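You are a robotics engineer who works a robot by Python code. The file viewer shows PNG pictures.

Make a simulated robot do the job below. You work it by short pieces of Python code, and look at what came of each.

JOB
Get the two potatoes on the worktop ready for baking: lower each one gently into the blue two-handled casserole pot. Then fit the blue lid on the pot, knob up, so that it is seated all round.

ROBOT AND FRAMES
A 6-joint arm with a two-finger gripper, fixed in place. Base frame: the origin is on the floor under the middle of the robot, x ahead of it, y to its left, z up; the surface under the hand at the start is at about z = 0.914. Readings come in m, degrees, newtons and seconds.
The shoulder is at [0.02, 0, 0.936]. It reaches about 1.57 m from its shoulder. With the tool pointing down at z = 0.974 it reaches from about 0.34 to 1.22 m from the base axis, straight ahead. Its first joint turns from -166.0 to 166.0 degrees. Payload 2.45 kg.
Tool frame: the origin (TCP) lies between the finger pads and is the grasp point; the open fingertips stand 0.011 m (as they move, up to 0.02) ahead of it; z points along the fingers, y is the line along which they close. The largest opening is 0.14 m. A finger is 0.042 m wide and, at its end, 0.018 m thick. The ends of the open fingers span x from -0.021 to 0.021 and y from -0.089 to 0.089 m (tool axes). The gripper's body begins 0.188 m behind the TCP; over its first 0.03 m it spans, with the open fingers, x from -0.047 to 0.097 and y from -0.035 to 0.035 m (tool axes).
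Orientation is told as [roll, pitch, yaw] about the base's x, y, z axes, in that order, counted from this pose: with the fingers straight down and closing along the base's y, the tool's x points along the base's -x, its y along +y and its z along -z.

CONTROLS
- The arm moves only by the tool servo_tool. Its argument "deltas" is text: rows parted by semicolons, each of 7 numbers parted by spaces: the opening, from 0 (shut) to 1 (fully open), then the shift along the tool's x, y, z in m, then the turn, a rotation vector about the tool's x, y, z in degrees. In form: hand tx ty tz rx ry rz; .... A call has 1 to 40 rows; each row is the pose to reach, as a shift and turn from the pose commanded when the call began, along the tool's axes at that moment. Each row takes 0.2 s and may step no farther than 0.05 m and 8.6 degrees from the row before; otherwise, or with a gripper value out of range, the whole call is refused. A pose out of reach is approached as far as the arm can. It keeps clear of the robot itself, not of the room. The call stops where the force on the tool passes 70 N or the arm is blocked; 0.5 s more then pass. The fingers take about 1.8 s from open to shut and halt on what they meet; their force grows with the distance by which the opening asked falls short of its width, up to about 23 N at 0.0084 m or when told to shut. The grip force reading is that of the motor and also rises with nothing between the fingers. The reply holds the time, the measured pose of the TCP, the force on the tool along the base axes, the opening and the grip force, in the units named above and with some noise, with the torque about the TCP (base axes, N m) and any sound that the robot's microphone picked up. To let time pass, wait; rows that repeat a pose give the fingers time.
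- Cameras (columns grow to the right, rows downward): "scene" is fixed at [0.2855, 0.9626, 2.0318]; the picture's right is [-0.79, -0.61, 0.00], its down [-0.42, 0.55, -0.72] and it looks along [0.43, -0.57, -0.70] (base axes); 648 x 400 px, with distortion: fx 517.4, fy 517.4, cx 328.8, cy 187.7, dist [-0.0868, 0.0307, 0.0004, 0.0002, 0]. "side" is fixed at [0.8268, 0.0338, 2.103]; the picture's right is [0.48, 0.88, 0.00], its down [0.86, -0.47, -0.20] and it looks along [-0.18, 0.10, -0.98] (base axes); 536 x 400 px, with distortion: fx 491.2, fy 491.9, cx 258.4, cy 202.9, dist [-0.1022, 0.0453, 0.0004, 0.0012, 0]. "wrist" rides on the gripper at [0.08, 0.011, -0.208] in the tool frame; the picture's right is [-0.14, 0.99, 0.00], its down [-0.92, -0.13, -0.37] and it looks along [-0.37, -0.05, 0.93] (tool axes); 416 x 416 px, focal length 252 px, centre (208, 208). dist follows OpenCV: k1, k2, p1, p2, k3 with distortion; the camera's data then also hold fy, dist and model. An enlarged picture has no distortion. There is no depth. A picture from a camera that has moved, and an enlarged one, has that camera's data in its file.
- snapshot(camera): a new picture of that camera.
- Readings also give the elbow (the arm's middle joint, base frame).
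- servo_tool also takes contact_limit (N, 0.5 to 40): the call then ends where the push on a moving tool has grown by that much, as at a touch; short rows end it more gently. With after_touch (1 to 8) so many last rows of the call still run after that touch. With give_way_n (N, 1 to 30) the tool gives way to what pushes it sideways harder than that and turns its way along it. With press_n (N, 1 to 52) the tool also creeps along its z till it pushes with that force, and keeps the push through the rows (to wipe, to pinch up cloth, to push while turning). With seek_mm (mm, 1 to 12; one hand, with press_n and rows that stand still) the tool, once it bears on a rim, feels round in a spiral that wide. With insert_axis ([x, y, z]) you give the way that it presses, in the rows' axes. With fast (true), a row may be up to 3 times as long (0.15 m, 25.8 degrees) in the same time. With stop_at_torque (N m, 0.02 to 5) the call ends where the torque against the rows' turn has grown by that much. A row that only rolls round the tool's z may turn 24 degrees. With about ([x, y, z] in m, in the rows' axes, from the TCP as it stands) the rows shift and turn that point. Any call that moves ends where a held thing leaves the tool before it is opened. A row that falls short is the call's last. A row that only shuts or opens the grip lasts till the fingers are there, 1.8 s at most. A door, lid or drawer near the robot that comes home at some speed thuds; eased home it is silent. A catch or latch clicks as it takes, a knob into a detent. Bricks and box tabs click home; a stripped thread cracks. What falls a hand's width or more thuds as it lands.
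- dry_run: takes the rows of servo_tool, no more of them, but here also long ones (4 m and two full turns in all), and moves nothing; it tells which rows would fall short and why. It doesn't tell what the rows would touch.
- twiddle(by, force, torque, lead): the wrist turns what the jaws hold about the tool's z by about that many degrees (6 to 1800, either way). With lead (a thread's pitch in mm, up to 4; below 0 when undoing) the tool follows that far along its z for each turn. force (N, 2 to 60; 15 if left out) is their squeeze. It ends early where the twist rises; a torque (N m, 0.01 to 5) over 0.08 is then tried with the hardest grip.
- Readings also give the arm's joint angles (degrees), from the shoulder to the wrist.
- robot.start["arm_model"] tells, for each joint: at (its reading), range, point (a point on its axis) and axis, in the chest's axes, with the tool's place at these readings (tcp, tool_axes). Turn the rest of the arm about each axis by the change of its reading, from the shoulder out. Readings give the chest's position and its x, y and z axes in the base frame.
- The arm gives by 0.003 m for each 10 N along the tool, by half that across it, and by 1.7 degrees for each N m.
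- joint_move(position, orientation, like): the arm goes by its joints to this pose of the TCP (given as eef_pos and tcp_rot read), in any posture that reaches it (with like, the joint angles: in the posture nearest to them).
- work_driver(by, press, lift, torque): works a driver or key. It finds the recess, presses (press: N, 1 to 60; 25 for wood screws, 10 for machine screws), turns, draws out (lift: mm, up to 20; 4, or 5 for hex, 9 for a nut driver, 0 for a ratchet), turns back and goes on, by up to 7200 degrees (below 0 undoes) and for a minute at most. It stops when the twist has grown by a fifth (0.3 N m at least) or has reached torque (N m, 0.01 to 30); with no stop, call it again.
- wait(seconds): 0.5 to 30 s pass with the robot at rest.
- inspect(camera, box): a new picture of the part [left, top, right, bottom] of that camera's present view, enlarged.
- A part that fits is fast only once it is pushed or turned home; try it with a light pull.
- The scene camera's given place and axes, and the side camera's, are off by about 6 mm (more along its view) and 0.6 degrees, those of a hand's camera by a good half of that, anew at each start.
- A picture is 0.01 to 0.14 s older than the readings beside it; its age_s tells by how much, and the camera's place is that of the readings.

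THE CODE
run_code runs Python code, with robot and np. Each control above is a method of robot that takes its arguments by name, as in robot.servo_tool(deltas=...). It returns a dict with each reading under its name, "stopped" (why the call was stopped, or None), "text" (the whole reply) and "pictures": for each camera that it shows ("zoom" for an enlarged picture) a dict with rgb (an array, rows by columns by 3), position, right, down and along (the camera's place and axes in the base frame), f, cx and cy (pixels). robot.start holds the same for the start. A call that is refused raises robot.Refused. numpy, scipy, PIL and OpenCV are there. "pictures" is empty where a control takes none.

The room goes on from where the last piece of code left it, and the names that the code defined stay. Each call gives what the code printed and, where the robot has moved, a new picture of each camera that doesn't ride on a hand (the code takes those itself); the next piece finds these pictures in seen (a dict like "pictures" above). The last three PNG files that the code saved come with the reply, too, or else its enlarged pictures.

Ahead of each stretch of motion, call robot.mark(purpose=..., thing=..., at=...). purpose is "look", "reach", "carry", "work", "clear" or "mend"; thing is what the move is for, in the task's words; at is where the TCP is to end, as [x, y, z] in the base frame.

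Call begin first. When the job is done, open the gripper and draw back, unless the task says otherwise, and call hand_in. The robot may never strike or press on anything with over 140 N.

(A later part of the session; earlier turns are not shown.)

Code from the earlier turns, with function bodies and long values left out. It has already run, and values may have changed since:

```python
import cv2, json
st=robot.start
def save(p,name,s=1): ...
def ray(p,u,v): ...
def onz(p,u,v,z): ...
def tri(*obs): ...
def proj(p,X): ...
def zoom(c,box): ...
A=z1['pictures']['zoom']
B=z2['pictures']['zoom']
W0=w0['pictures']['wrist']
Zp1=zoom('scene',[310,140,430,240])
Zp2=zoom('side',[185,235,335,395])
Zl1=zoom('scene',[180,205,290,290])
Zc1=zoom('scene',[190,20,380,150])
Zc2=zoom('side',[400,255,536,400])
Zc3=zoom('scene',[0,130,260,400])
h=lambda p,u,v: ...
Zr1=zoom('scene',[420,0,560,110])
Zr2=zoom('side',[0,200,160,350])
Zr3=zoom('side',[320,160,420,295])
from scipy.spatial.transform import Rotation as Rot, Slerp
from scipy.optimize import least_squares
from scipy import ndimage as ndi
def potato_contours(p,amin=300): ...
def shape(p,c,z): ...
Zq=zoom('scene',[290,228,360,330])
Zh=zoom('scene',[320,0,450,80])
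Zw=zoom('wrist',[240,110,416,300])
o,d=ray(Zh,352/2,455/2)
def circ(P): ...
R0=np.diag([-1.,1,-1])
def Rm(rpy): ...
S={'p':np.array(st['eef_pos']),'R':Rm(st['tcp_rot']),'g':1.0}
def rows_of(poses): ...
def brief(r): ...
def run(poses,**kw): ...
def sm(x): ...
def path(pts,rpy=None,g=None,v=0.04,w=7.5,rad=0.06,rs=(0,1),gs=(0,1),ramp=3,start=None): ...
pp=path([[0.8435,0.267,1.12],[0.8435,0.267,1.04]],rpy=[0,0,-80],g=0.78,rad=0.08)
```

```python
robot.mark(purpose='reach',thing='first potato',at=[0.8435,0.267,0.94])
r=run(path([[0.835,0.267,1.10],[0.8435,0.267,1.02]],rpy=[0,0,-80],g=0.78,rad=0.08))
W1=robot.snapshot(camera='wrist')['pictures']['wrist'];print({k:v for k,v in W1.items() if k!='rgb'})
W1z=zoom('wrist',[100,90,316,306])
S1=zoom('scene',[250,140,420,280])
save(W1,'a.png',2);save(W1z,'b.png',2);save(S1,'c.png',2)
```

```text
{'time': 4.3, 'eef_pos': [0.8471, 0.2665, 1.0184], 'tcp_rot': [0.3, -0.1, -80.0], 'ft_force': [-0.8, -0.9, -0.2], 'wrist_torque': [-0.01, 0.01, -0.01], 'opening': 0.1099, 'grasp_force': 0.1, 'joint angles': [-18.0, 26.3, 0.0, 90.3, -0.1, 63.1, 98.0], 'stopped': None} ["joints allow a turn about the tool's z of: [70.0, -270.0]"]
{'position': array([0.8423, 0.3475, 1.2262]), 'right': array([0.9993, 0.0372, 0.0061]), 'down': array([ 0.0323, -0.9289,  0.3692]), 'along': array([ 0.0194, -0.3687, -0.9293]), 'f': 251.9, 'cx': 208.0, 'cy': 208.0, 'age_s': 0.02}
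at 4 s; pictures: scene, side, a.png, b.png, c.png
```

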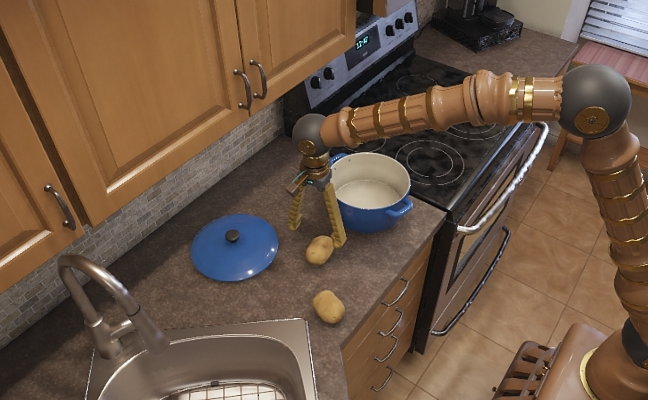

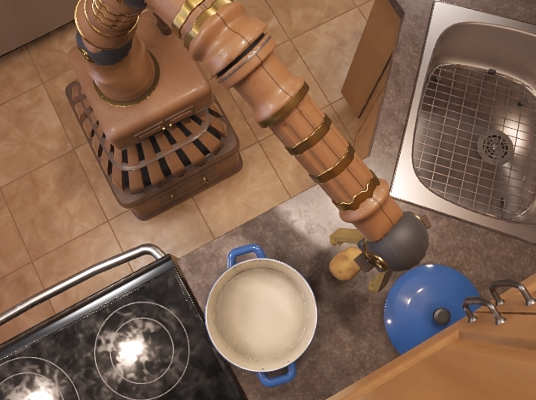

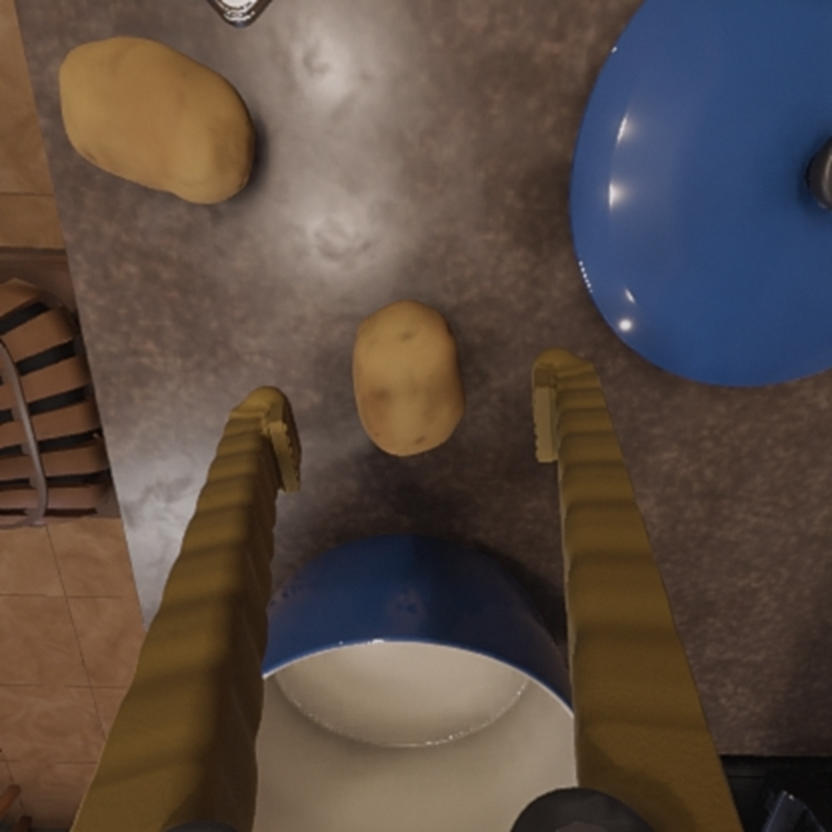

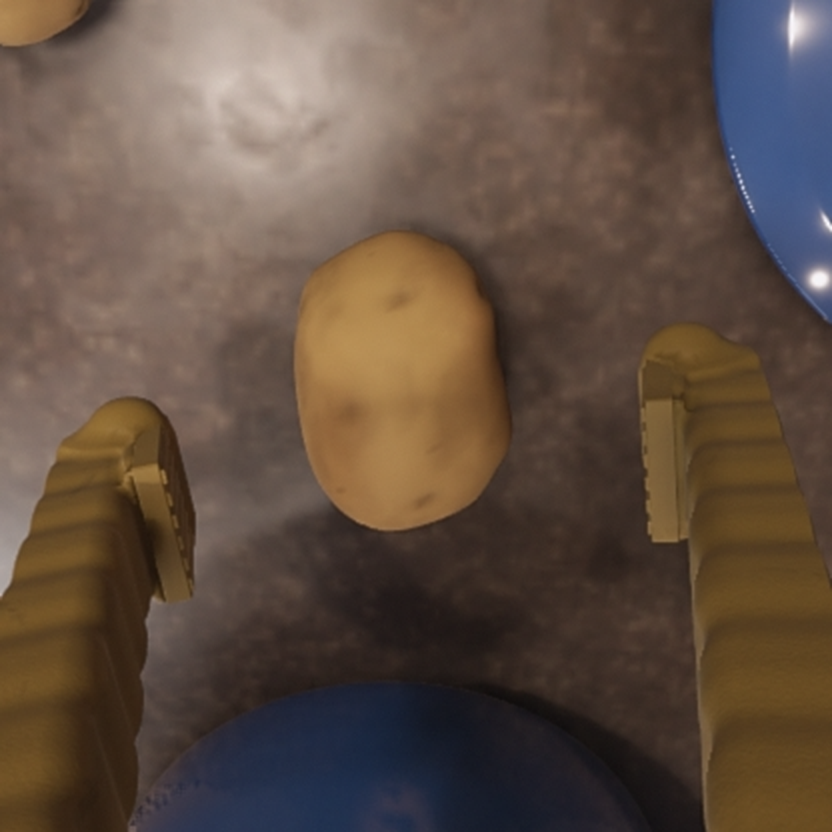

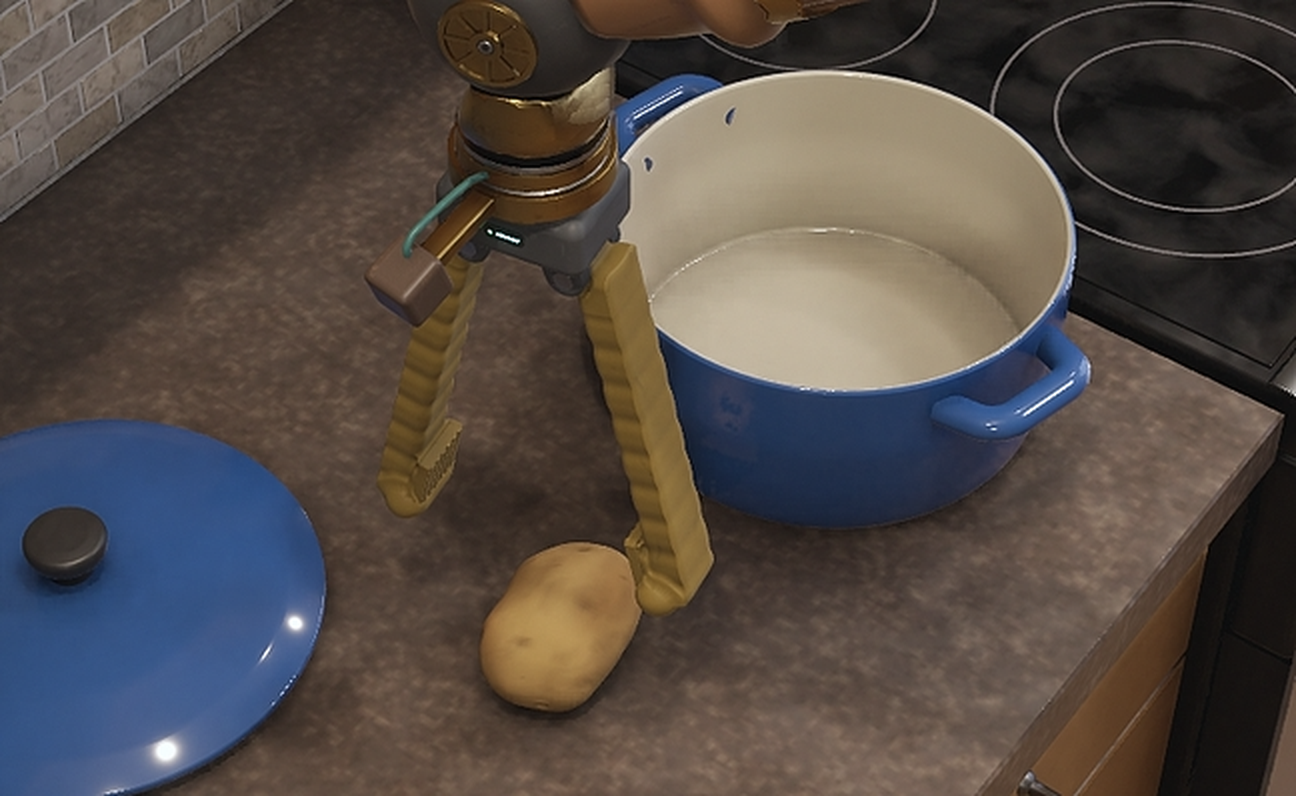

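```python
rr=robot.snapshot(camera='wrist');print(rr['text'])
W1a=zoom('wrist',[110,236,290,416]);W1b=zoom('wrist',[0,0,150,150]);W1c=zoom('wrist',[216,0,416,200])
save(W1a,'a.png',2);save(W1b,'b.png',2);save(W1c,'c.png',2)
for p in (W1,W1z,W1a,W1b,W1c): print(p['position'],p['along'])
print(tri(h(W1z,399,298),h(Zr3,478,559),h(Zq,553,194),h(Zw,790,357)),tri(h(W1z,399,298),h(Zw,790,357)))
print(tri(h(W1z,423,501),h(Zr3,360,653),h(Zq,638,68),h(Zw,717,390)),tri(h(W1z,423,501),h(Zw,717,390)))
```

```text
taken
[0.8423 0.3475 1.2262] [ 0.0194 -0.3687 -0.9293]
[0.8423 0.3475 1.2262] [ 0.0194 -0.3687 -0.9293]
[0.8423 0.3475 1.2262] [ 0.0194 -0.3687 -0.9293]
[0.8423 0.3475 1.2262] [ 0.0194 -0.3687 -0.9293]
[0.8423 0.3475 1.2262] [ 0.0194 -0.3687 -0.9293]
(array([0.8453, 0.2919, 0.9381]), [0.009052397440993343, 0.009971476193624536, 0.005920633007010889, 0.007196532332168923]) (array([0.8436, 0.283 , 0.9401]), [0.0024431366208427278, 0.002443136620842624])
(array([0.8529, 0.2344, 0.9539]), [0.009577513544293195, 0.002948576123899568, 0.008310523983455137, 0.002305129513286801]) (array([0.8508, 0.2275, 0.9615]), [0.0003445454047160022, 0.00034454540471605773])
at 4 s; pictures: a.png, b.png, c.png
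```

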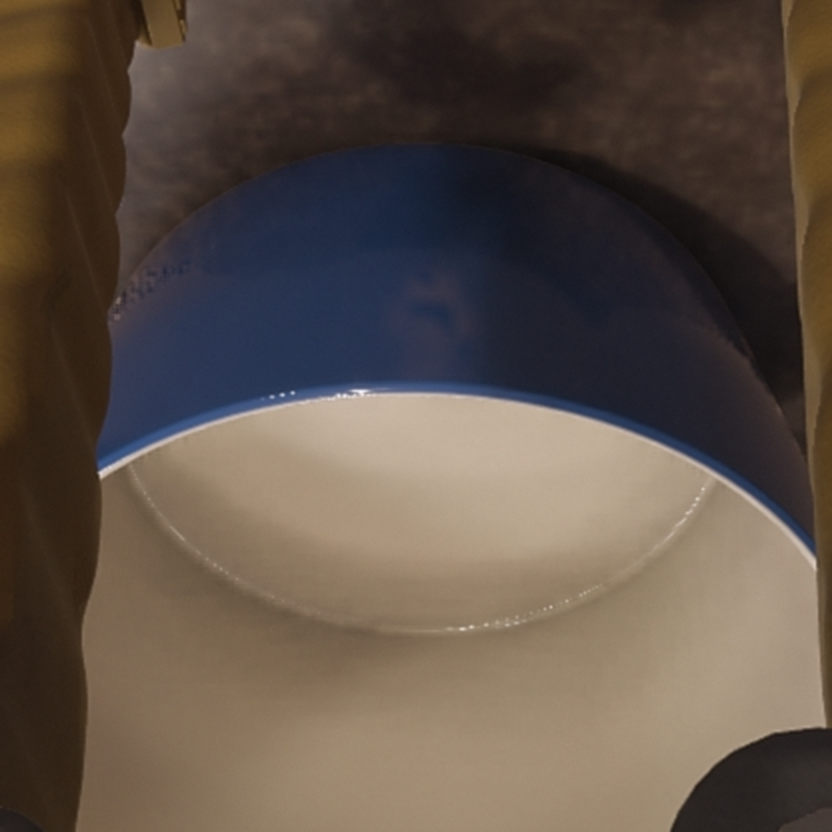

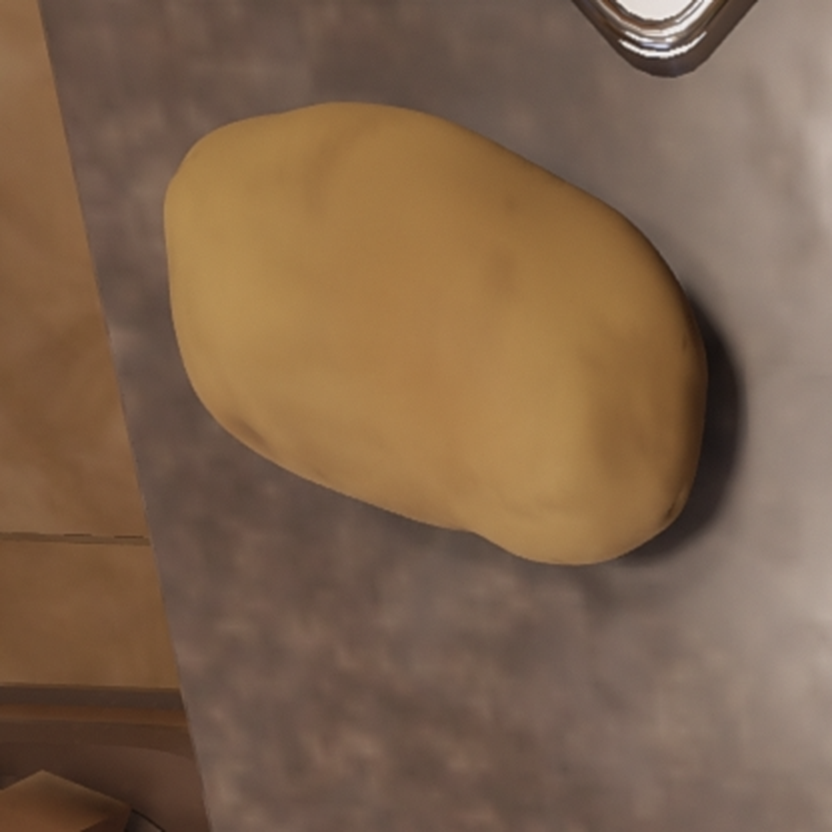

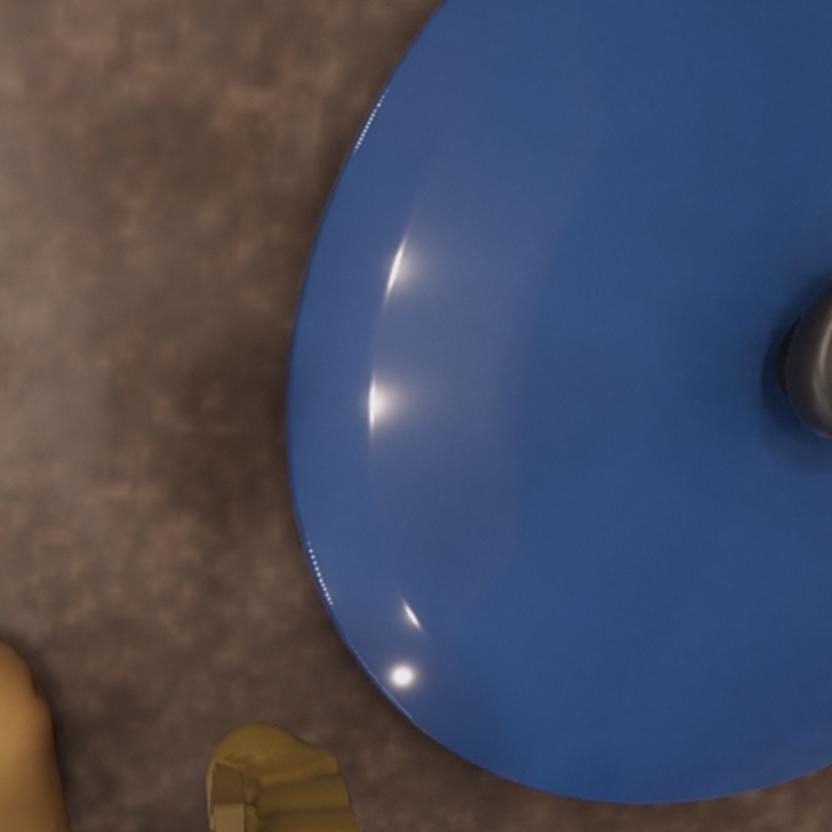

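```python
Sb1=zoom('scene',[280,105,350,200]);Sb2=zoom('side',[325,200,440,300])
ball1=np.array(r['eef_pos'])-0.32*Rm(r['tcp_rot'])[:,2];r1=r
am=st['arm_model']
def fk(q):
    T=np.eye(4);pts=[]
    for i in range(7):
        a=np.array(am['axis'][i],float);p=np.array(am['point'][i])
        pts.append((T@np.r_[p,1])[:3])
        if np.linalg.norm(a)<.5: continue
        R=Rot.from_rotvec(a/np.linalg.norm(a)*np.radians(q[i]-am['at'][i])).as_matrix()
        M=np.eye(4);M[:3,:3]=R;M[:3,3]=p-R@p;T=T@M
    c=np.array([0,0,0.936])
    return (T@np.r_[am['tcp'],1])[:3]+c,np.array(pts)+c
print(fk(r['joint angles']),ball1)
print(proj(Sb1,ball1)*2,proj(Sb2,ball1)*2)
save(Sb1,'a.png',2);save(Sb2,'b.png',2)
```

```text
(array([0.8458, 0.2677, 1.0194]), array([[ 0.02  ,  0.    ,  0.7191],
       [ 0.0199, -0.    ,  0.9363],
       [ 0.1084,  0.0287,  1.1245],
       [ 0.3559,  0.1091,  1.5425],
       [ 0.526 ,  0.1644,  1.5067],
       [ 0.8441,  0.2677,  1.3394],
       [ 0.8444,  0.2677,  1.2694]])) [0.8454 0.2668 1.3384]
[[678.1411 206.7284]] [[622.76   337.7501]]
at 4 s; pictures: a.png, b.png
```

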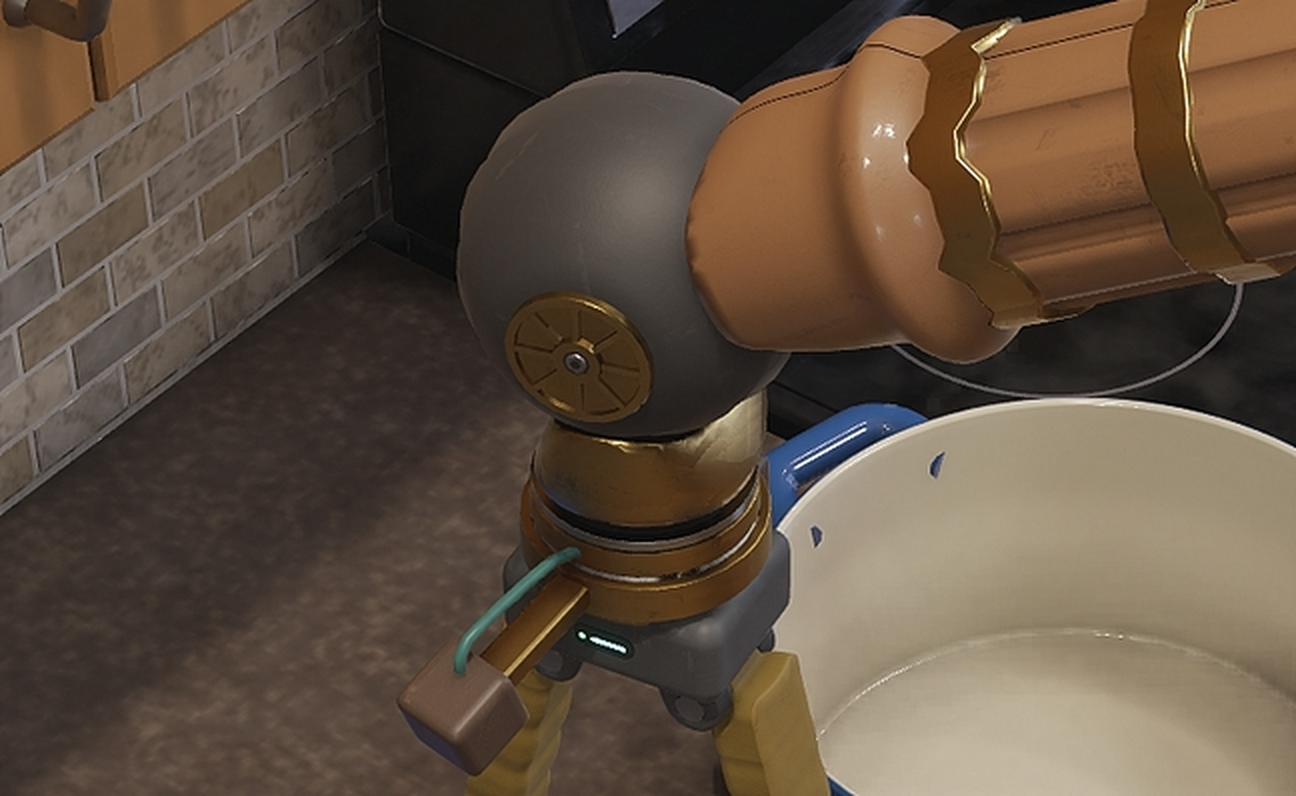

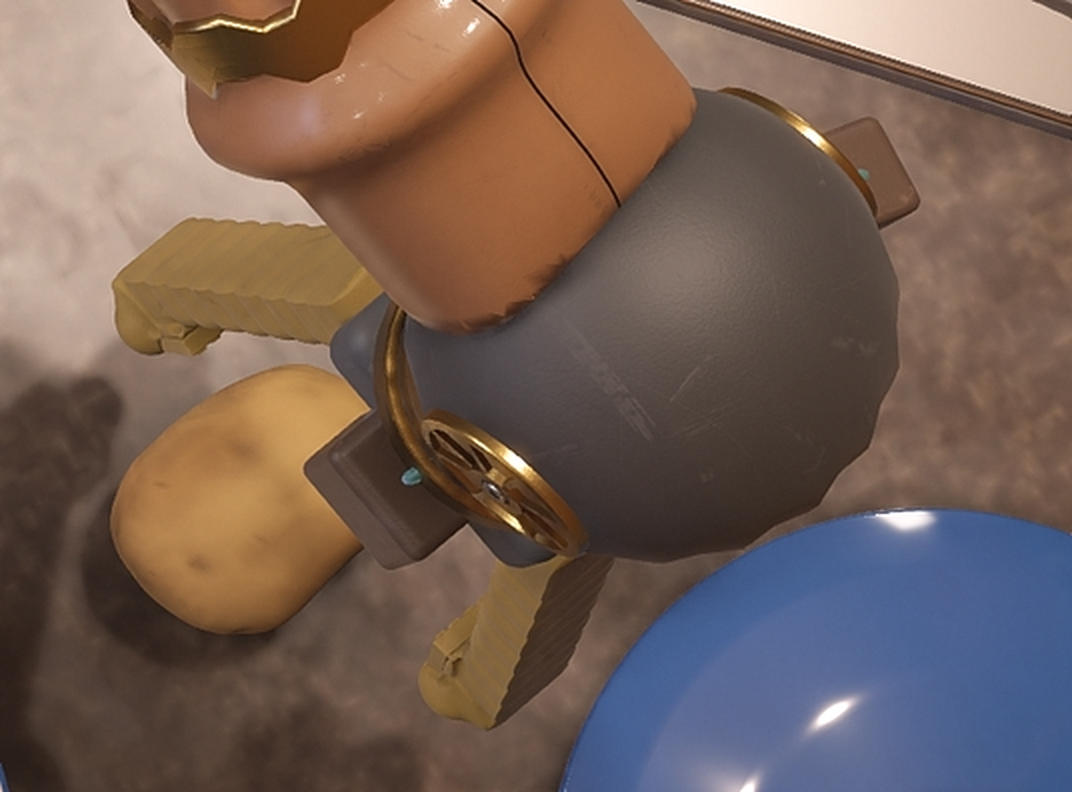

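```python
def blue(p):
    a=np.array(p['rgb']).astype(float);return (a[...,2]-a[...,0])/(a.sum(2)+30)
def edge_pts(p,c,z,r,sign,dr=0.02,angs=None,img=None,thr=0.08):
    # sign +1: blue outside ; -1: blue inside
    I=ndi.gaussian_filter(blue(p) if img is None else img,0.6);out=[]
    for a in np.radians(np.arange(0,360,6) if angs is None else angs):
        rs=np.linspace(r-dr,r+dr,161);uv=proj(p,np.c_[c[0]+rs*np.cos(a),c[1]+rs*np.sin(a),np.full(161,z)])
        if uv.min()<2 or uv[:,0].max()>I.shape[1]-3 or uv[:,1].max()>I.shape[0]-3: continue
        v=ndi.map_coordinates(I,[uv[:,1]-.5,uv[:,0]-.5],order=1)
        if sign>0:
            k=np.where((v[:-1]<thr)&(v[1:]>=thr))[0]
            if len(k):out.append(uv[k[0]])
        else:
            k=np.where((v[:-1]>=thr)&(v[1:]<thr))[0]
            if len(k):out.append(uv[k[-1]])
    return np.array(out)
cam_of={}
def reg(name,*ps):
    for p in ps: cam_of[id(p)]=name
reg('scene',A,Zp1,Zl1,Zc1,Zc3,Zr1,Zq,Zh,S1,Sb1);reg('side',B,Zp2,Zc2,Zr2,Zr3,Sb2);reg('w0',W0,Zw);reg('w1',W1,W1z,W1a,W1b,W1c)
circs={'rim':dict(x0=[0.848,0.025,1.012,0.121],obs=[]),'lid':dict(x0=[1.054,0.387,0.925,0.123],obs=[]),'floor':dict(x0=[0.848,0.025,0.92,0.108],obs=[])}
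for p,c in((Zp1,(0.846,0.04)),(Zp2,(0.848,0.03)),(Zw,(0.848,0.022)),(W1a,(0.848,0.022))):
    e=edge_pts(p,c,1.012,0.121,1,dr=0.012,thr=0.02);circs['rim']['obs'].append((p,e));print('rim',len(e),circ([onz(p,*q,1.012) for q in e]))
for p in(Zl1,Zc2,Zw,W1c):
    e=edge_pts(p,(1.052,0.388),0.925,0.123,-1,dr=0.018,angs=np.arange(110,270,5) if p is Zc2 else None);circs['lid']['obs'].append((p,e));print('lid',len(e),circ([onz(p,*q,0.925) for q in e]))
circs['floor']['obs']=[(Zp2,np.array([(320,385),(768,385),(545,155),(540,615),(396,560),(750,300)])/2),(Zp1,np.array([(620,321),(420,375),(370,428),(530,327),(780,365),(860,425)])/2),(W1a,np.array([(455,629),(550,609),(690,516),(210,562),(145,492),(330,618)])/2),(Zw,np.array([(280,559),(490,455),(509,375),(225,540)])/2)]
pts={'corner':[h(Zp1,1259,581),h(Zp2,131,121),h(Zw,103,84)],
'riv1':[h(Zp1,485,163),h(Zp2,548,659),h(Zw,287,637)],'riv2':[h(Zp1,370,231),h(Zp2,676,622)],
'eye1':[h(W1z,399,298),h(Zr3,478,559),h(Zq,553,194)],'eye2':[h(W1z,423,501),h(Zr3,360,653),h(Zq,638,68),h(Zw,717,390)],'eye3':[h(W1z,347,411),h(Zr3,390,569),h(Zq,640,143)],
'gap':[h(Zc1,440,597),h(Zc2,710,305)],'knob':[h(Zl1,627,275),h(Zc2,535,328)],'eyeB':[h(W1b,247,433),h(Zr3,453,131),h(Zq,779,584)]}
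def axis5(r):
    a=np.radians(r['joint angles'][0]);return np.array([np.sin(a),np.cos(a),0])
b1=(ball1+fk(r1['joint angles'])[1][5])/2;b0=np.array([0.6605,-0.2035,1.6663])
balls=[(Sb1,b1,np.array([(630,70),(457,265),(500,135),(560,88),(700,80),(480,345),(640,437),(700,428),(785,365)])/2),(Sb2,b1,np.array([(700,88),(899,340),(895,280),(870,445),(820,505),(745,548),(670,562),(600,555),(408,345)])/2)]
nuts=[(h(Sb1,576,362),b1,axis5(r1)),(h(Sb2,493,492),b1,-axis5(r1)),(h(Zr2,101,289),b0,axis5(st))]
def BA(verbose=True):
    global V
    views=sorted({n for n in cam_of.values() if n[0]=='w'})
    v0={n:np.zeros(6) for n in['scene','side','mount']+views}
    sig={'scene':np.r_[.004,.004,.008,[np.radians(.4)]*3],'mount':np.r_[.0025,.0025,.004,[np.radians(.25)]*3]};sig['side']=sig['scene']
    for n in views:sig[n]=np.r_[[.0008]*3,[np.radians(.12)]*3]
    for k,c in circs.items():v0[k]=np.array(c['x0'])
    for k,o in pts.items():v0[k]=tri(*o)[0]
    v0['ball']=np.array([.05,.052])
    keys=list(v0);ix=np.cumsum([0]+[len(v0[k]) for k in keys])
    un=lambda x:{k:x[ix[i]:ix[i+1]] for i,k in enumerate(keys)}
    def res(x,show=False):
        v=un(x);R=[v[n]/sig[n] for n in sig]
        for k,c in circs.items():
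            for p,e in c['obs']:
                o,D=rays(cor(p,v),e);P=o+D*((v[k][2]-o[2])/D[:,2])[:,None]
                q=np.linalg.norm(P[:,:2]-v[k][:2],axis=1)-v[k][3];R.append(q/.001)
                if show:print(k,cam_of[id(p)],'%.2f %.2f'%(np.median(q)*1e3,np.median(abs(q))*1e3))
        for k,ob in pts.items():
            for p,a,b in ob:
                o,D=rays(cor(p,v),[[a,b]]);q=np.cross(v[k]-o,D[0]);R.append(q/.001)
                if show:print(k,cam_of[id(p)],'%.2f'%(np.linalg.norm(q)*1e3),end='; ')
        for p,c,e in balls:
            o,D=rays(cor(p,v),e);R.append((np.linalg.norm(np.cross(c-o,D),axis=1)-v['ball'][0])/.002)
        for (p,a,b),c,ax in nuts:
            o,D=rays(cor(p,v),[[a,b]]);R.append(np.cross(c+ax*v['ball'][1]-o,D[0])/.0012)
            if show:print('nut',R[-1])
        R.append((v['rim'][:2]-v['floor'][:2])/.0005);R.append((v['lid'][:2]-v['knob'][:2])/.001)
        return np.concatenate(R)
    s=least_squares(res,np.concatenate([v0[k] for k in keys]),loss='soft_l1',f_scale=1.5,x_scale=.01);V=un(s.x)
    sd=un(np.sqrt(np.diag(np.linalg.inv(s.jac.T@s.jac))))
    if verbose:res(s.x,True)
    for k in keys:print(k,V[k],sd[k])
def rays(p,e):
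    e=np.array(e,float);D=p['along']+np.outer((e[:,0]-p['cx'])/p['f'],p['right'])+np.outer((e[:,1]-p['cy'])/p['f'],p['down'])
    return p['position'],D/np.linalg.norm(D,axis=1)[:,None]
def cor(p,v=None,name=None):
    v=v or V;n=name or cam_of[id(p)];d=v.get(n,np.zeros(6))+(v['mount'] if n[0]=='w' else 0)
    M=np.c_[p['right'],p['down'],p['along']];M2=M@Rot.from_rotvec(d[3:]).as_matrix()
    q=dict(p);q.update(position=p['position']+M@d[:3],right=M2[:,0],down=M2[:,1],along=M2[:,2]);return q
BA()
```

```text
rim 44 (array([0.8529, 0.0332]), np.float64(0.11860828456615917), np.float64(0.0006457724492338707))
rim 60 (array([0.8478, 0.0299]), np.float64(0.12135847014979155), np.float64(0.0001526159261614209))
rim 31 (array([0.8537, 0.0275]), np.float64(0.12171883512013718), np.float64(0.002414715007196455))
rim 3 (array([ 0.8594, -0.02  ]), np.float64(0.1513166700385759), np.float64(2.523570555669181e-16))
lid 55 (array([1.0419, 0.4004]), np.float64(0.12016620222104177), np.float64(0.000250004181864775))
lid 32 (array([1.0527, 0.3882]), np.float64(0.12274310151685759), np.float64(0.0012873200009356294))
lid 22 (array([1.0515, 0.3791]), np.float64(0.12314566756347366), np.float64(0.00034465579049410537))
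lid 21 (array([1.0481, 0.3761]), np.float64(0.12082165866859626), np.float64(0.00017858498841919187))
rim scene -0.19 0.19
rim side 0.04 0.10
rim w0 -0.24 0.33
rim w1 -0.12 0.16
lid scene 0.00 0.28
lid side -0.04 0.19
lid w0 -0.02 0.14
lid w1 0.08 0.11
floor side 0.36 0.38
floor scene -0.13 0.77
floor w1 -0.04 0.27
floor w0 -0.59 0.88
corner scene 1.05; corner side 1.43; corner w0 1.17; riv1 scene 0.17; riv1 side 0.08; riv1 w0 0.10; riv2 scene 0.04; riv2 side 0.04; eye1 w1 0.46; eye1 side 0.51; eye1 scene 0.59; eye2 w1 0.34; eye2 side 0.40; eye2 scene 0.95; eye2 w0 0.82; eye3 w1 1.20; eye3 side 1.09; eye3 scene 1.35; gap scene 0.16; gap side 0.16; knob scene 0.01; knob side 0.38; eyeB w1 0.39; eyeB side 0.86; eyeB scene 0.71; nut [-0.2524 -0.1452 -0.0636]
nut [-0.1629  0.3803  0.0874]
nut [ 0.128  -0.3007  0.0874]
scene [ 0.0052 -0.0036 -0.0141  0.006   0.0038  0.0092] [0.0028 0.0023 0.0037 0.002  0.0021 0.0021]
side [-0.0004  0.0012  0.002  -0.0008 -0.0047  0.0057] [0.0018 0.0016 0.0022 0.0022 0.0022 0.0022]
mount [ 0.0016 -0.0013 -0.0035  0.0046 -0.0047  0.0013] [0.0013 0.0013 0.0016 0.0025 0.0024 0.0026]
w0 [ 0.0002  0.0002 -0.     -0.0002 -0.0007  0.0012] [0.0008 0.0008 0.0008 0.0018 0.0019 0.0018]
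w1 [-0.0001 -0.0003 -0.0001  0.0011 -0.0002 -0.0009] [0.0008 0.0008 0.0008 0.0019 0.0019 0.0018]
rim [0.8457 0.0232 1.0245 0.1196] [0.0009 0.0009 0.0016 0.0003]
lid [1.0529 0.3807 0.9188 0.1232] [0.0012 0.0012 0.0022 0.0004]
floor [0.8455 0.0234 0.918  0.1081] [0.0011 0.001  0.0021 0.0005]
corner [ 0.6361 -0.0974  0.9107] [0.0015 0.0015 0.0024]
riv1 [ 0.9494 -0.0312  1.004 ] [0.0013 0.0011 0.0022]
riv2 [0.9629 0.0257 1.0025] [0.0013 0.0013 0.0025]
eye1 [0.8417 0.2907 0.9541] [0.0011 0.0012 0.0024]
eye2 [0.8508 0.2293 0.9573] [0.0011 0.0011 0.0021]
eye3 [0.8282 0.2573 0.9587] [0.0012 0.0013 0.0026]
gap [0.9951 0.3115 1.3487] [0.0012 0.0011 0.0017]
knob [1.0525 0.3809 0.9678] [0.0014 0.0013 0.0025]
eyeB [0.6853 0.3729 0.9559] [0.0013 0.0014 0.0022]
ball [0.0478 0.0476] [0.0005 0.0011]
at 4 s; pictures: none, as the robot has not moved
```

```python
cs=potato_contours(Zr3)[:2];pot={}
for n,c in zip('AB',cs):
    s_=shape(cor(Zr3),c,0.939);print(n,s_);pot[n]=(s_[0],np.array([onz(cor(Zr3),u,v,0.939)[:2] for u,v in c])-s_[0])
for c in potato_contours(Zq):
    if c.mean(0)[0]<400: print('scene',shape(cor(Zq),c,0.939))
for n in 'AB':
    for yaw in(np.arange(-95,-64,5) if n=='A' else np.arange(-35,-4,5)):
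        a=np.radians(yaw);ex=np.array([np.cos(a),np.sin(a)]);ey=np.array([-ex[1],ex[0]]);Q=pot[n][1];m=abs(Q@ex)<.018;y=Q[m]@ey;x=Q[m]@ex
        print(n,yaw,'w %.4f mid %.4f contacts %.3f %.3f'%(y.max()-y.min(),(y.max()+y.min())/2,x[y.argmax()],x[y.argmin()]))
print('knob dia',circ([onz(cor(Zc2),u/2,v/2,0.962) for u,v in[(484,328),(580,328),(532,280),(532,377)]]))
print('knob dia',np.linalg.norm(onz(cor(Zl1),558/2,289/2,0.962)-onz(cor(Zl1),698/2,278/2,0.962)))
```

```text
A (array([0.8426, 0.2579]), np.float64(-83.29617651556461), array([-0.0472,  0.0452, -0.0325,  0.0336]))
B (array([0.7148, 0.3898]), np.float64(-21.78235157312743), array([-0.0468,  0.0458, -0.031 ,  0.0331]))
scene (array([0.7135, 0.3925]), np.float64(-25.696911078341675), array([-0.0488,  0.0476, -0.0353,  0.0341]))
scene (array([0.8422, 0.2606]), np.float64(-73.47788372535072), array([-0.0508,  0.0518, -0.0345,  0.0353]))
A -95 w 0.0703 mid 0.0014 contacts 0.016 -0.011
A -90 w 0.0683 mid 0.0011 contacts 0.013 -0.007
A -85 w 0.0666 mid 0.0007 contacts 0.013 -0.002
A -80 w 0.0654 mid 0.0000 contacts 0.016 0.004
A -75 w 0.0657 mid -0.0006 contacts -0.017 0.010
A -70 w 0.0693 mid -0.0002 contacts -0.017 0.016
A -65 w 0.0722 mid -0.0001 contacts -0.015 0.013
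B -35 w 0.0691 mid 0.0004 contacts 0.015 -0.018
B -30 w 0.0661 mid 0.0005 contacts 0.016 -0.011
B -25 w 0.0645 mid 0.0007 contacts -0.004 -0.014
B -20 w 0.0642 mid 0.0011 contacts -0.005 -0.004
B -15 w 0.0655 mid 0.0008 contacts -0.002 0.017
B -10 w 0.0677 mid 0.0001 contacts -0.005 0.018
B -5 w 0.0694 mid -0.0005 contacts -0.009 0.014
knob dia (array([1.0529, 0.3817]), np.float64(0.020647308709101614), np.float64(0.00011526710371352134))
knob dia 0.041352218462617184
at 4 s; pictures: none, as the robot has not moved
```

```python
from scipy.optimize import differential_evolution
from scipy.spatial.distance import cdist
r2=lambda a:np.array([[np.cos(np.radians(a)),-np.sin(np.radians(a))],[np.sin(np.radians(a)),np.cos(np.radians(a))]])
F=np.array([(x,s*y) for s in(1,-1) for x in(-.021,0,.021) for y in(.04,.052,.064)])
def clear(x,show=False):
    a=pot['A'][1][::8]@r2(x[2]+79).T+x[:2];b=pot['B'][1][::8]@r2(x[5]+20).T+x[3:5]
    fa=F@r2(x[2]).T+x[:2];fb=F@r2(x[5]).T+x[3:5];n=lambda q:0.1095-np.linalg.norm(q,axis=1).max()
    c=[n(a),n(b),n(fa),n(fb),cdist(a,b).min(),cdist(a,fb).min(),np.linalg.norm(x[:2]-x[3:5])-.064]
    if show:print(np.array(c))
    return -min(c)
for ya,yb in(((-79,-78),(-20,0)),((-60,-40),(-20,-19)),((-45,-25),(-20,-19))):
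    s=differential_evolution(clear,[(-.01,.07),(-.07,.07),ya,(-.07,.02),(-.07,.07),yb],seed=1,maxiter=150,tol=1e-3);print(s.x);clear(s.x,True)
r=run(path([[0.8416,0.258,0.99],[0.8416,0.258,0.940]],rpy=[0,0,-79],g=0.70,v=0.02,rad=0.02,ramp=2))
if not r['stopped']:
    r=run([(S['p'],S['R'],0.36)])
    Wg=zoom('wrist',[100,100,316,316]);Sg=zoom('scene',[280,210,370,290]);save(Wg,'a.png',2);save(Sg,'b.png',1.5)
```

```text
[  0.0323   0.007  -78.206   -0.0526   0.0027  -5.9483]
[0.0409 0.0102 0.0102 0.0102 0.0102 0.0298 0.021 ]
[  0.0408  -0.0339 -40.0253  -0.049    0.0155 -19.9767]
[0.0115 0.0115 0.0115 0.0115 0.0115 0.0427 0.0384]
[  0.0475  -0.0221 -25.0624  -0.0483   0.0155 -19.9749]
[0.0121 0.0121 0.0121 0.0121 0.0121 0.0468 0.0389]
{'time': 6.2, 'eef_pos': [0.8426, 0.259, 0.9387], 'tcp_rot': [0.1, 0.0, -78.9], 'ft_force': [-0.3, 0.0, -0.3], 'wrist_torque': [-0.01, 0.03, 0.05], 'opening': 0.0985, 'grasp_force': 0.1, 'joint angles': [-17.5, 28.8, 0.0, 95.3, -0.1, 55.8, 96.4], 'stopped': None} ["joints allow a turn about the tool's z of: [70.0, -260.0]"]
{'time': 7.3, 'eef_pos': [0.8428, 0.2591, 0.9392], 'tcp_rot': [0.1, 0.0, -78.9], 'ft_force': [0.3, -0.3, 0.3], 'wrist_torque': [0.0, 0.01, -0.02], 'opening': 0.0649, 'grasp_force': 22.9, 'joint angles': [-17.5, 28.8, 0.0, 95.3, -0.1, 55.9, 96.4], 'stopped': None} ['mean force: [0.31, -0.19, 0.22]', "joints allow a turn about the tool's z of: [70.0, -260.0]"]
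at 7 s; pictures: scene, side, a.png, b.png
```

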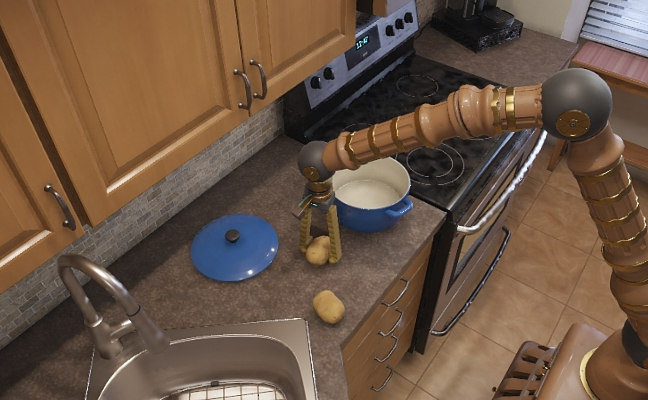

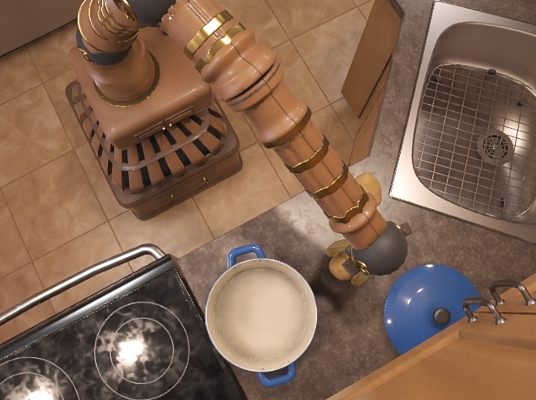

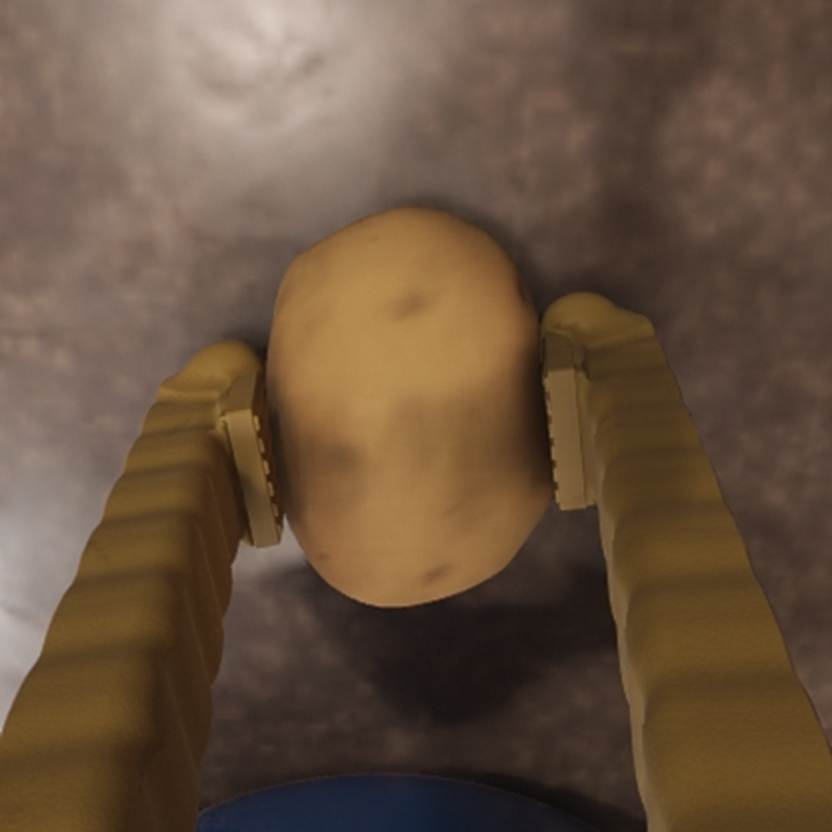

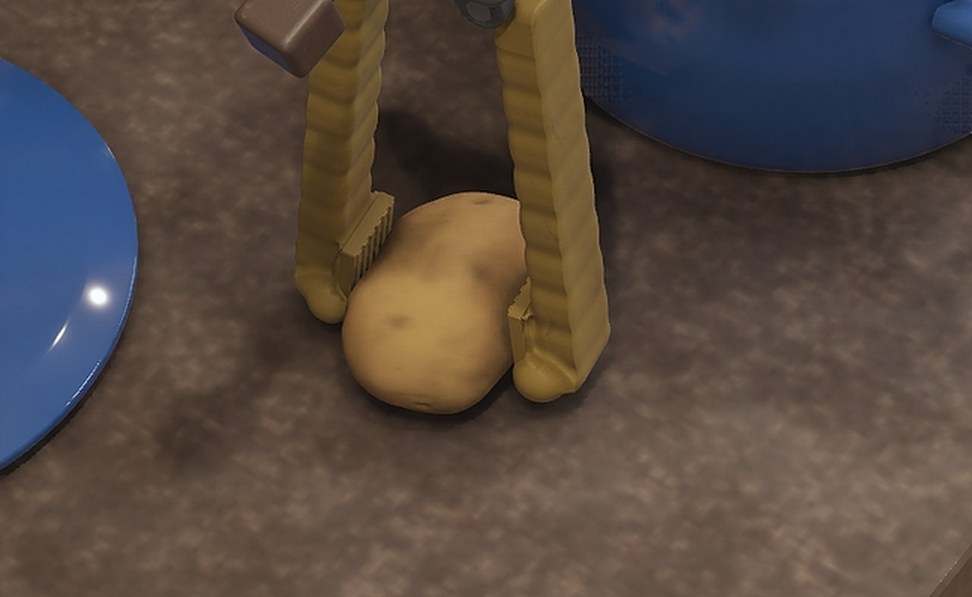

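```python
PC=np.array([0.8457,0.0232]);OFF=np.array([0.001,0.001,-0.001])
ta=np.r_[PC+[0.040,-0.031],0.946]-OFF
robot.mark(purpose='carry',thing='first potato into the casserole pot',at=ta.tolist())
p0=S['p'].copy()
pp=path([[p0[0],p0[1],1.098],[ta[0],ta[1],1.098],[ta[0],ta[1],0.959]],rpy=[0,0,-40],v=0.026,rad=[0.06,0.06],rs=(0.1,0.68),ramp=4)
print(len(pp));r=run(pp)
def touch(dz,step,lim):
    n=int(round(dz/step));p=S['p'].copy()
    return run([(p-[0,0,step*(i+1)],S['R'],S['g']) for i in range(n)],contact_limit=lim)
if not r['stopped']:
    r=touch(0.021,0.0015,2.0)
Wg=robot.snapshot(camera='wrist')['pictures']['wrist'];Sg=zoom('scene',[310,140,430,240]);save(Wg,'a.png',2);save(Sg,'b.png',1.5)
```

```text
25
{'time': 12.6, 'eef_pos': [0.886, -0.0093, 0.9569], 'tcp_rot': [-0.2, -0.1, -40.3], 'ft_force': [0.4, -0.4, -1.8], 'wrist_torque': [0.01, -0.01, -0.03], 'opening': 0.0649, 'grasp_force': 22.8, 'joint angles': [0.5, 28.3, 0.0, 93.8, -0.3, 57.8, 39.9], 'stopped': None} ["joints allow a turn about the tool's z of: [130.0, -210.0]"]
{'time': 15.3, 'eef_pos': [0.8874, -0.0081, 0.9439], 'tcp_rot': [-0.2, -0.1, -40.3], 'ft_force': [-0.3, -0.4, -2.2], 'wrist_torque': [0.01, 0.02, 0.0], 'opening': 0.0649, 'grasp_force': 23.5, 'joint angles': [0.5, 28.8, 0.0, 94.4, -0.3, 56.7, 39.9], 'stopped': "stopped in row 11: the force on the tool changed by as much as was asked; the commanded pose now lies on the row's line, as far along as the tool got"} ["joints allow a turn about the tool's z of: [130.0, -210.0]", "stopped in row 11: the force on the tool changed by as much as was asked; the commanded pose now lies on the row's line, as far along as the tool got"]
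at 15 s; pictures: scene, side, a.png, b.png
```

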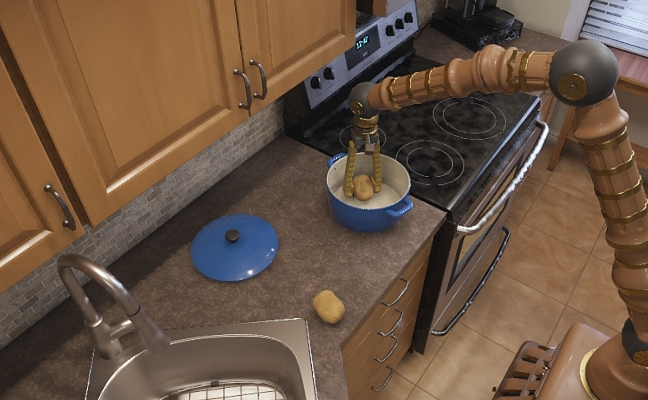

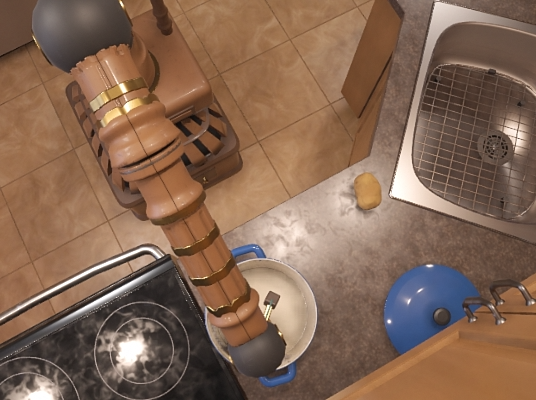

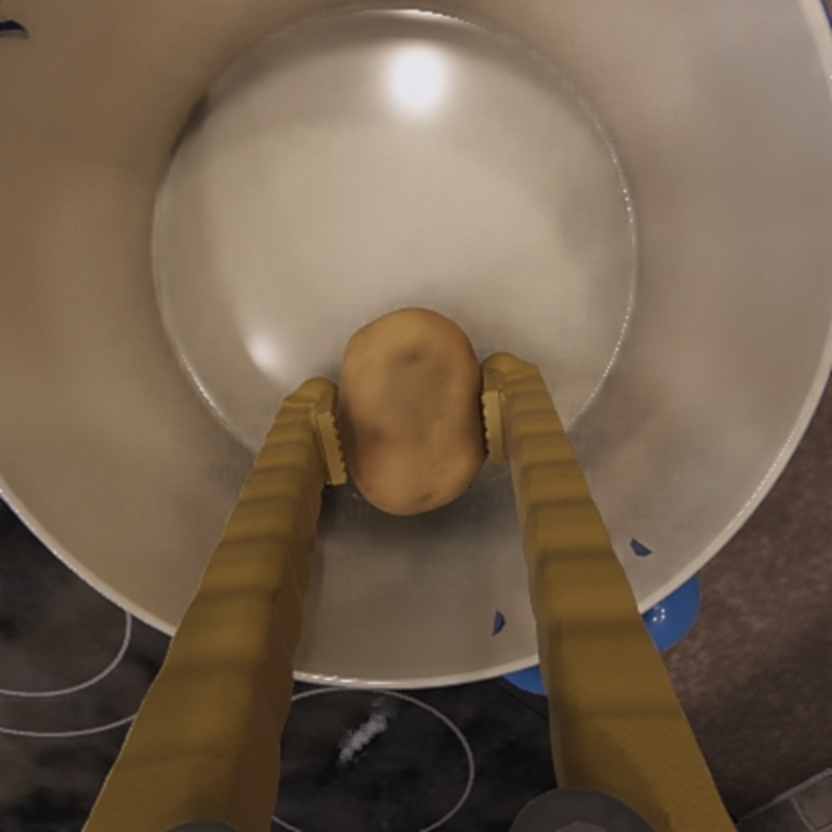

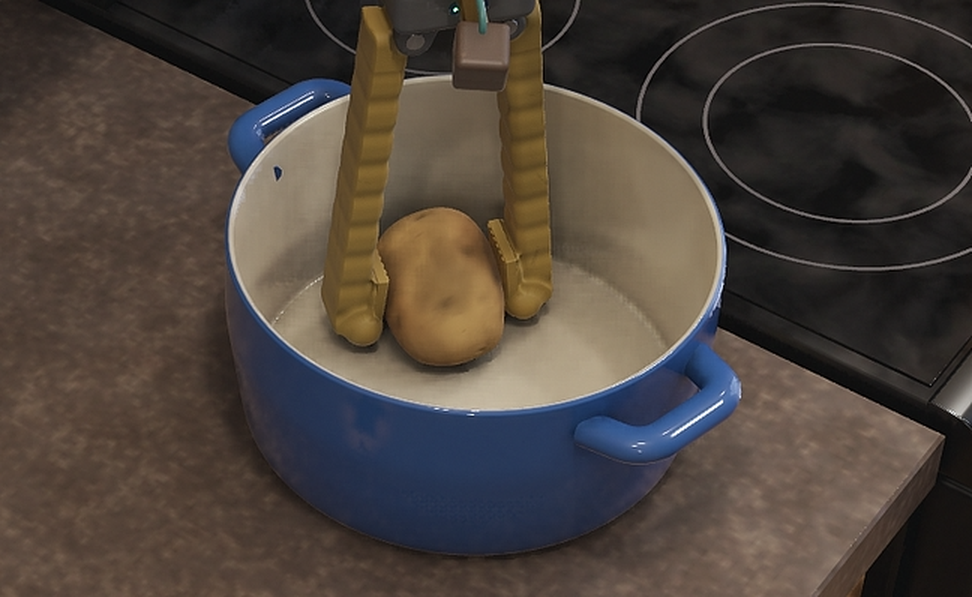

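```python
W2=Wg;r2_=r
S['R']=Rm([0,0,-40]);S['p']=np.array([ta[0],ta[1],0.9449])
robot.mark(purpose='clear',thing='first potato',at=[ta[0],ta[1],1.06])
r=run([(S['p'],S['R'],0.565)])
tb=np.array([0.7151,0.3907,0.939])-OFF
p0=S['p'].copy()
pp=path([[p0[0],p0[1],1.09],[tb[0],tb[1],1.075],[tb[0],tb[1],1.005]],rpy=[0,0,-20],g=0.72,v=0.036,rad=[0.055,0.065],rs=(0.2,0.85),gs=(0.3,0.8),ramp=3)
print(len(pp))
robot.mark(purpose='reach',thing='second potato',at=tb.tolist())
r=run(pp);r3=r
W3=robot.snapshot(camera='wrist')['pictures']['wrist'];W3z=zoom('wrist',[100,90,316,306]);Sp=zoom('side',[185,235,335,395])
save(W3,'a.png',2);save(W3z,'b.png',2);save(Sp,'c.png',2)
```

```text
{'time': 16.3, 'eef_pos': [0.8876, -0.0081, 0.9435], 'tcp_rot': [-0.2, -0.1, -40.3], 'ft_force': [-0.7, 0.4, 0.0], 'wrist_torque': [-0.04, 0.0, -0.01], 'opening': 0.0785, 'grasp_force': 0.0, 'joint angles': [0.5, 28.9, 0.0, 94.4, -0.3, 56.7, 39.9], 'stopped': None} ['mean force: [-0.38, -0.07, -0.05]', "joints allow a turn about the tool's z of: [130.0, -210.0]"]
20
{'time': 20.8, 'eef_pos': [0.716, 0.3891, 1.0039], 'tcp_rot': [-0.2, -0.1, -20.0], 'ft_force': [0.0, 0.2, 0.4], 'wrist_torque': [-0.02, 0.0, -0.02], 'opening': 0.0999, 'grasp_force': 0.0, 'joint angles': [-29.3, 21.7, 0.0, 99.6, -0.2, 58.8, 49.4], 'stopped': None} ["joints allow a turn about the tool's z of: [120.0, -220.0]"]
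at 21 s; pictures: scene, side, a.png, b.png, c.png
```

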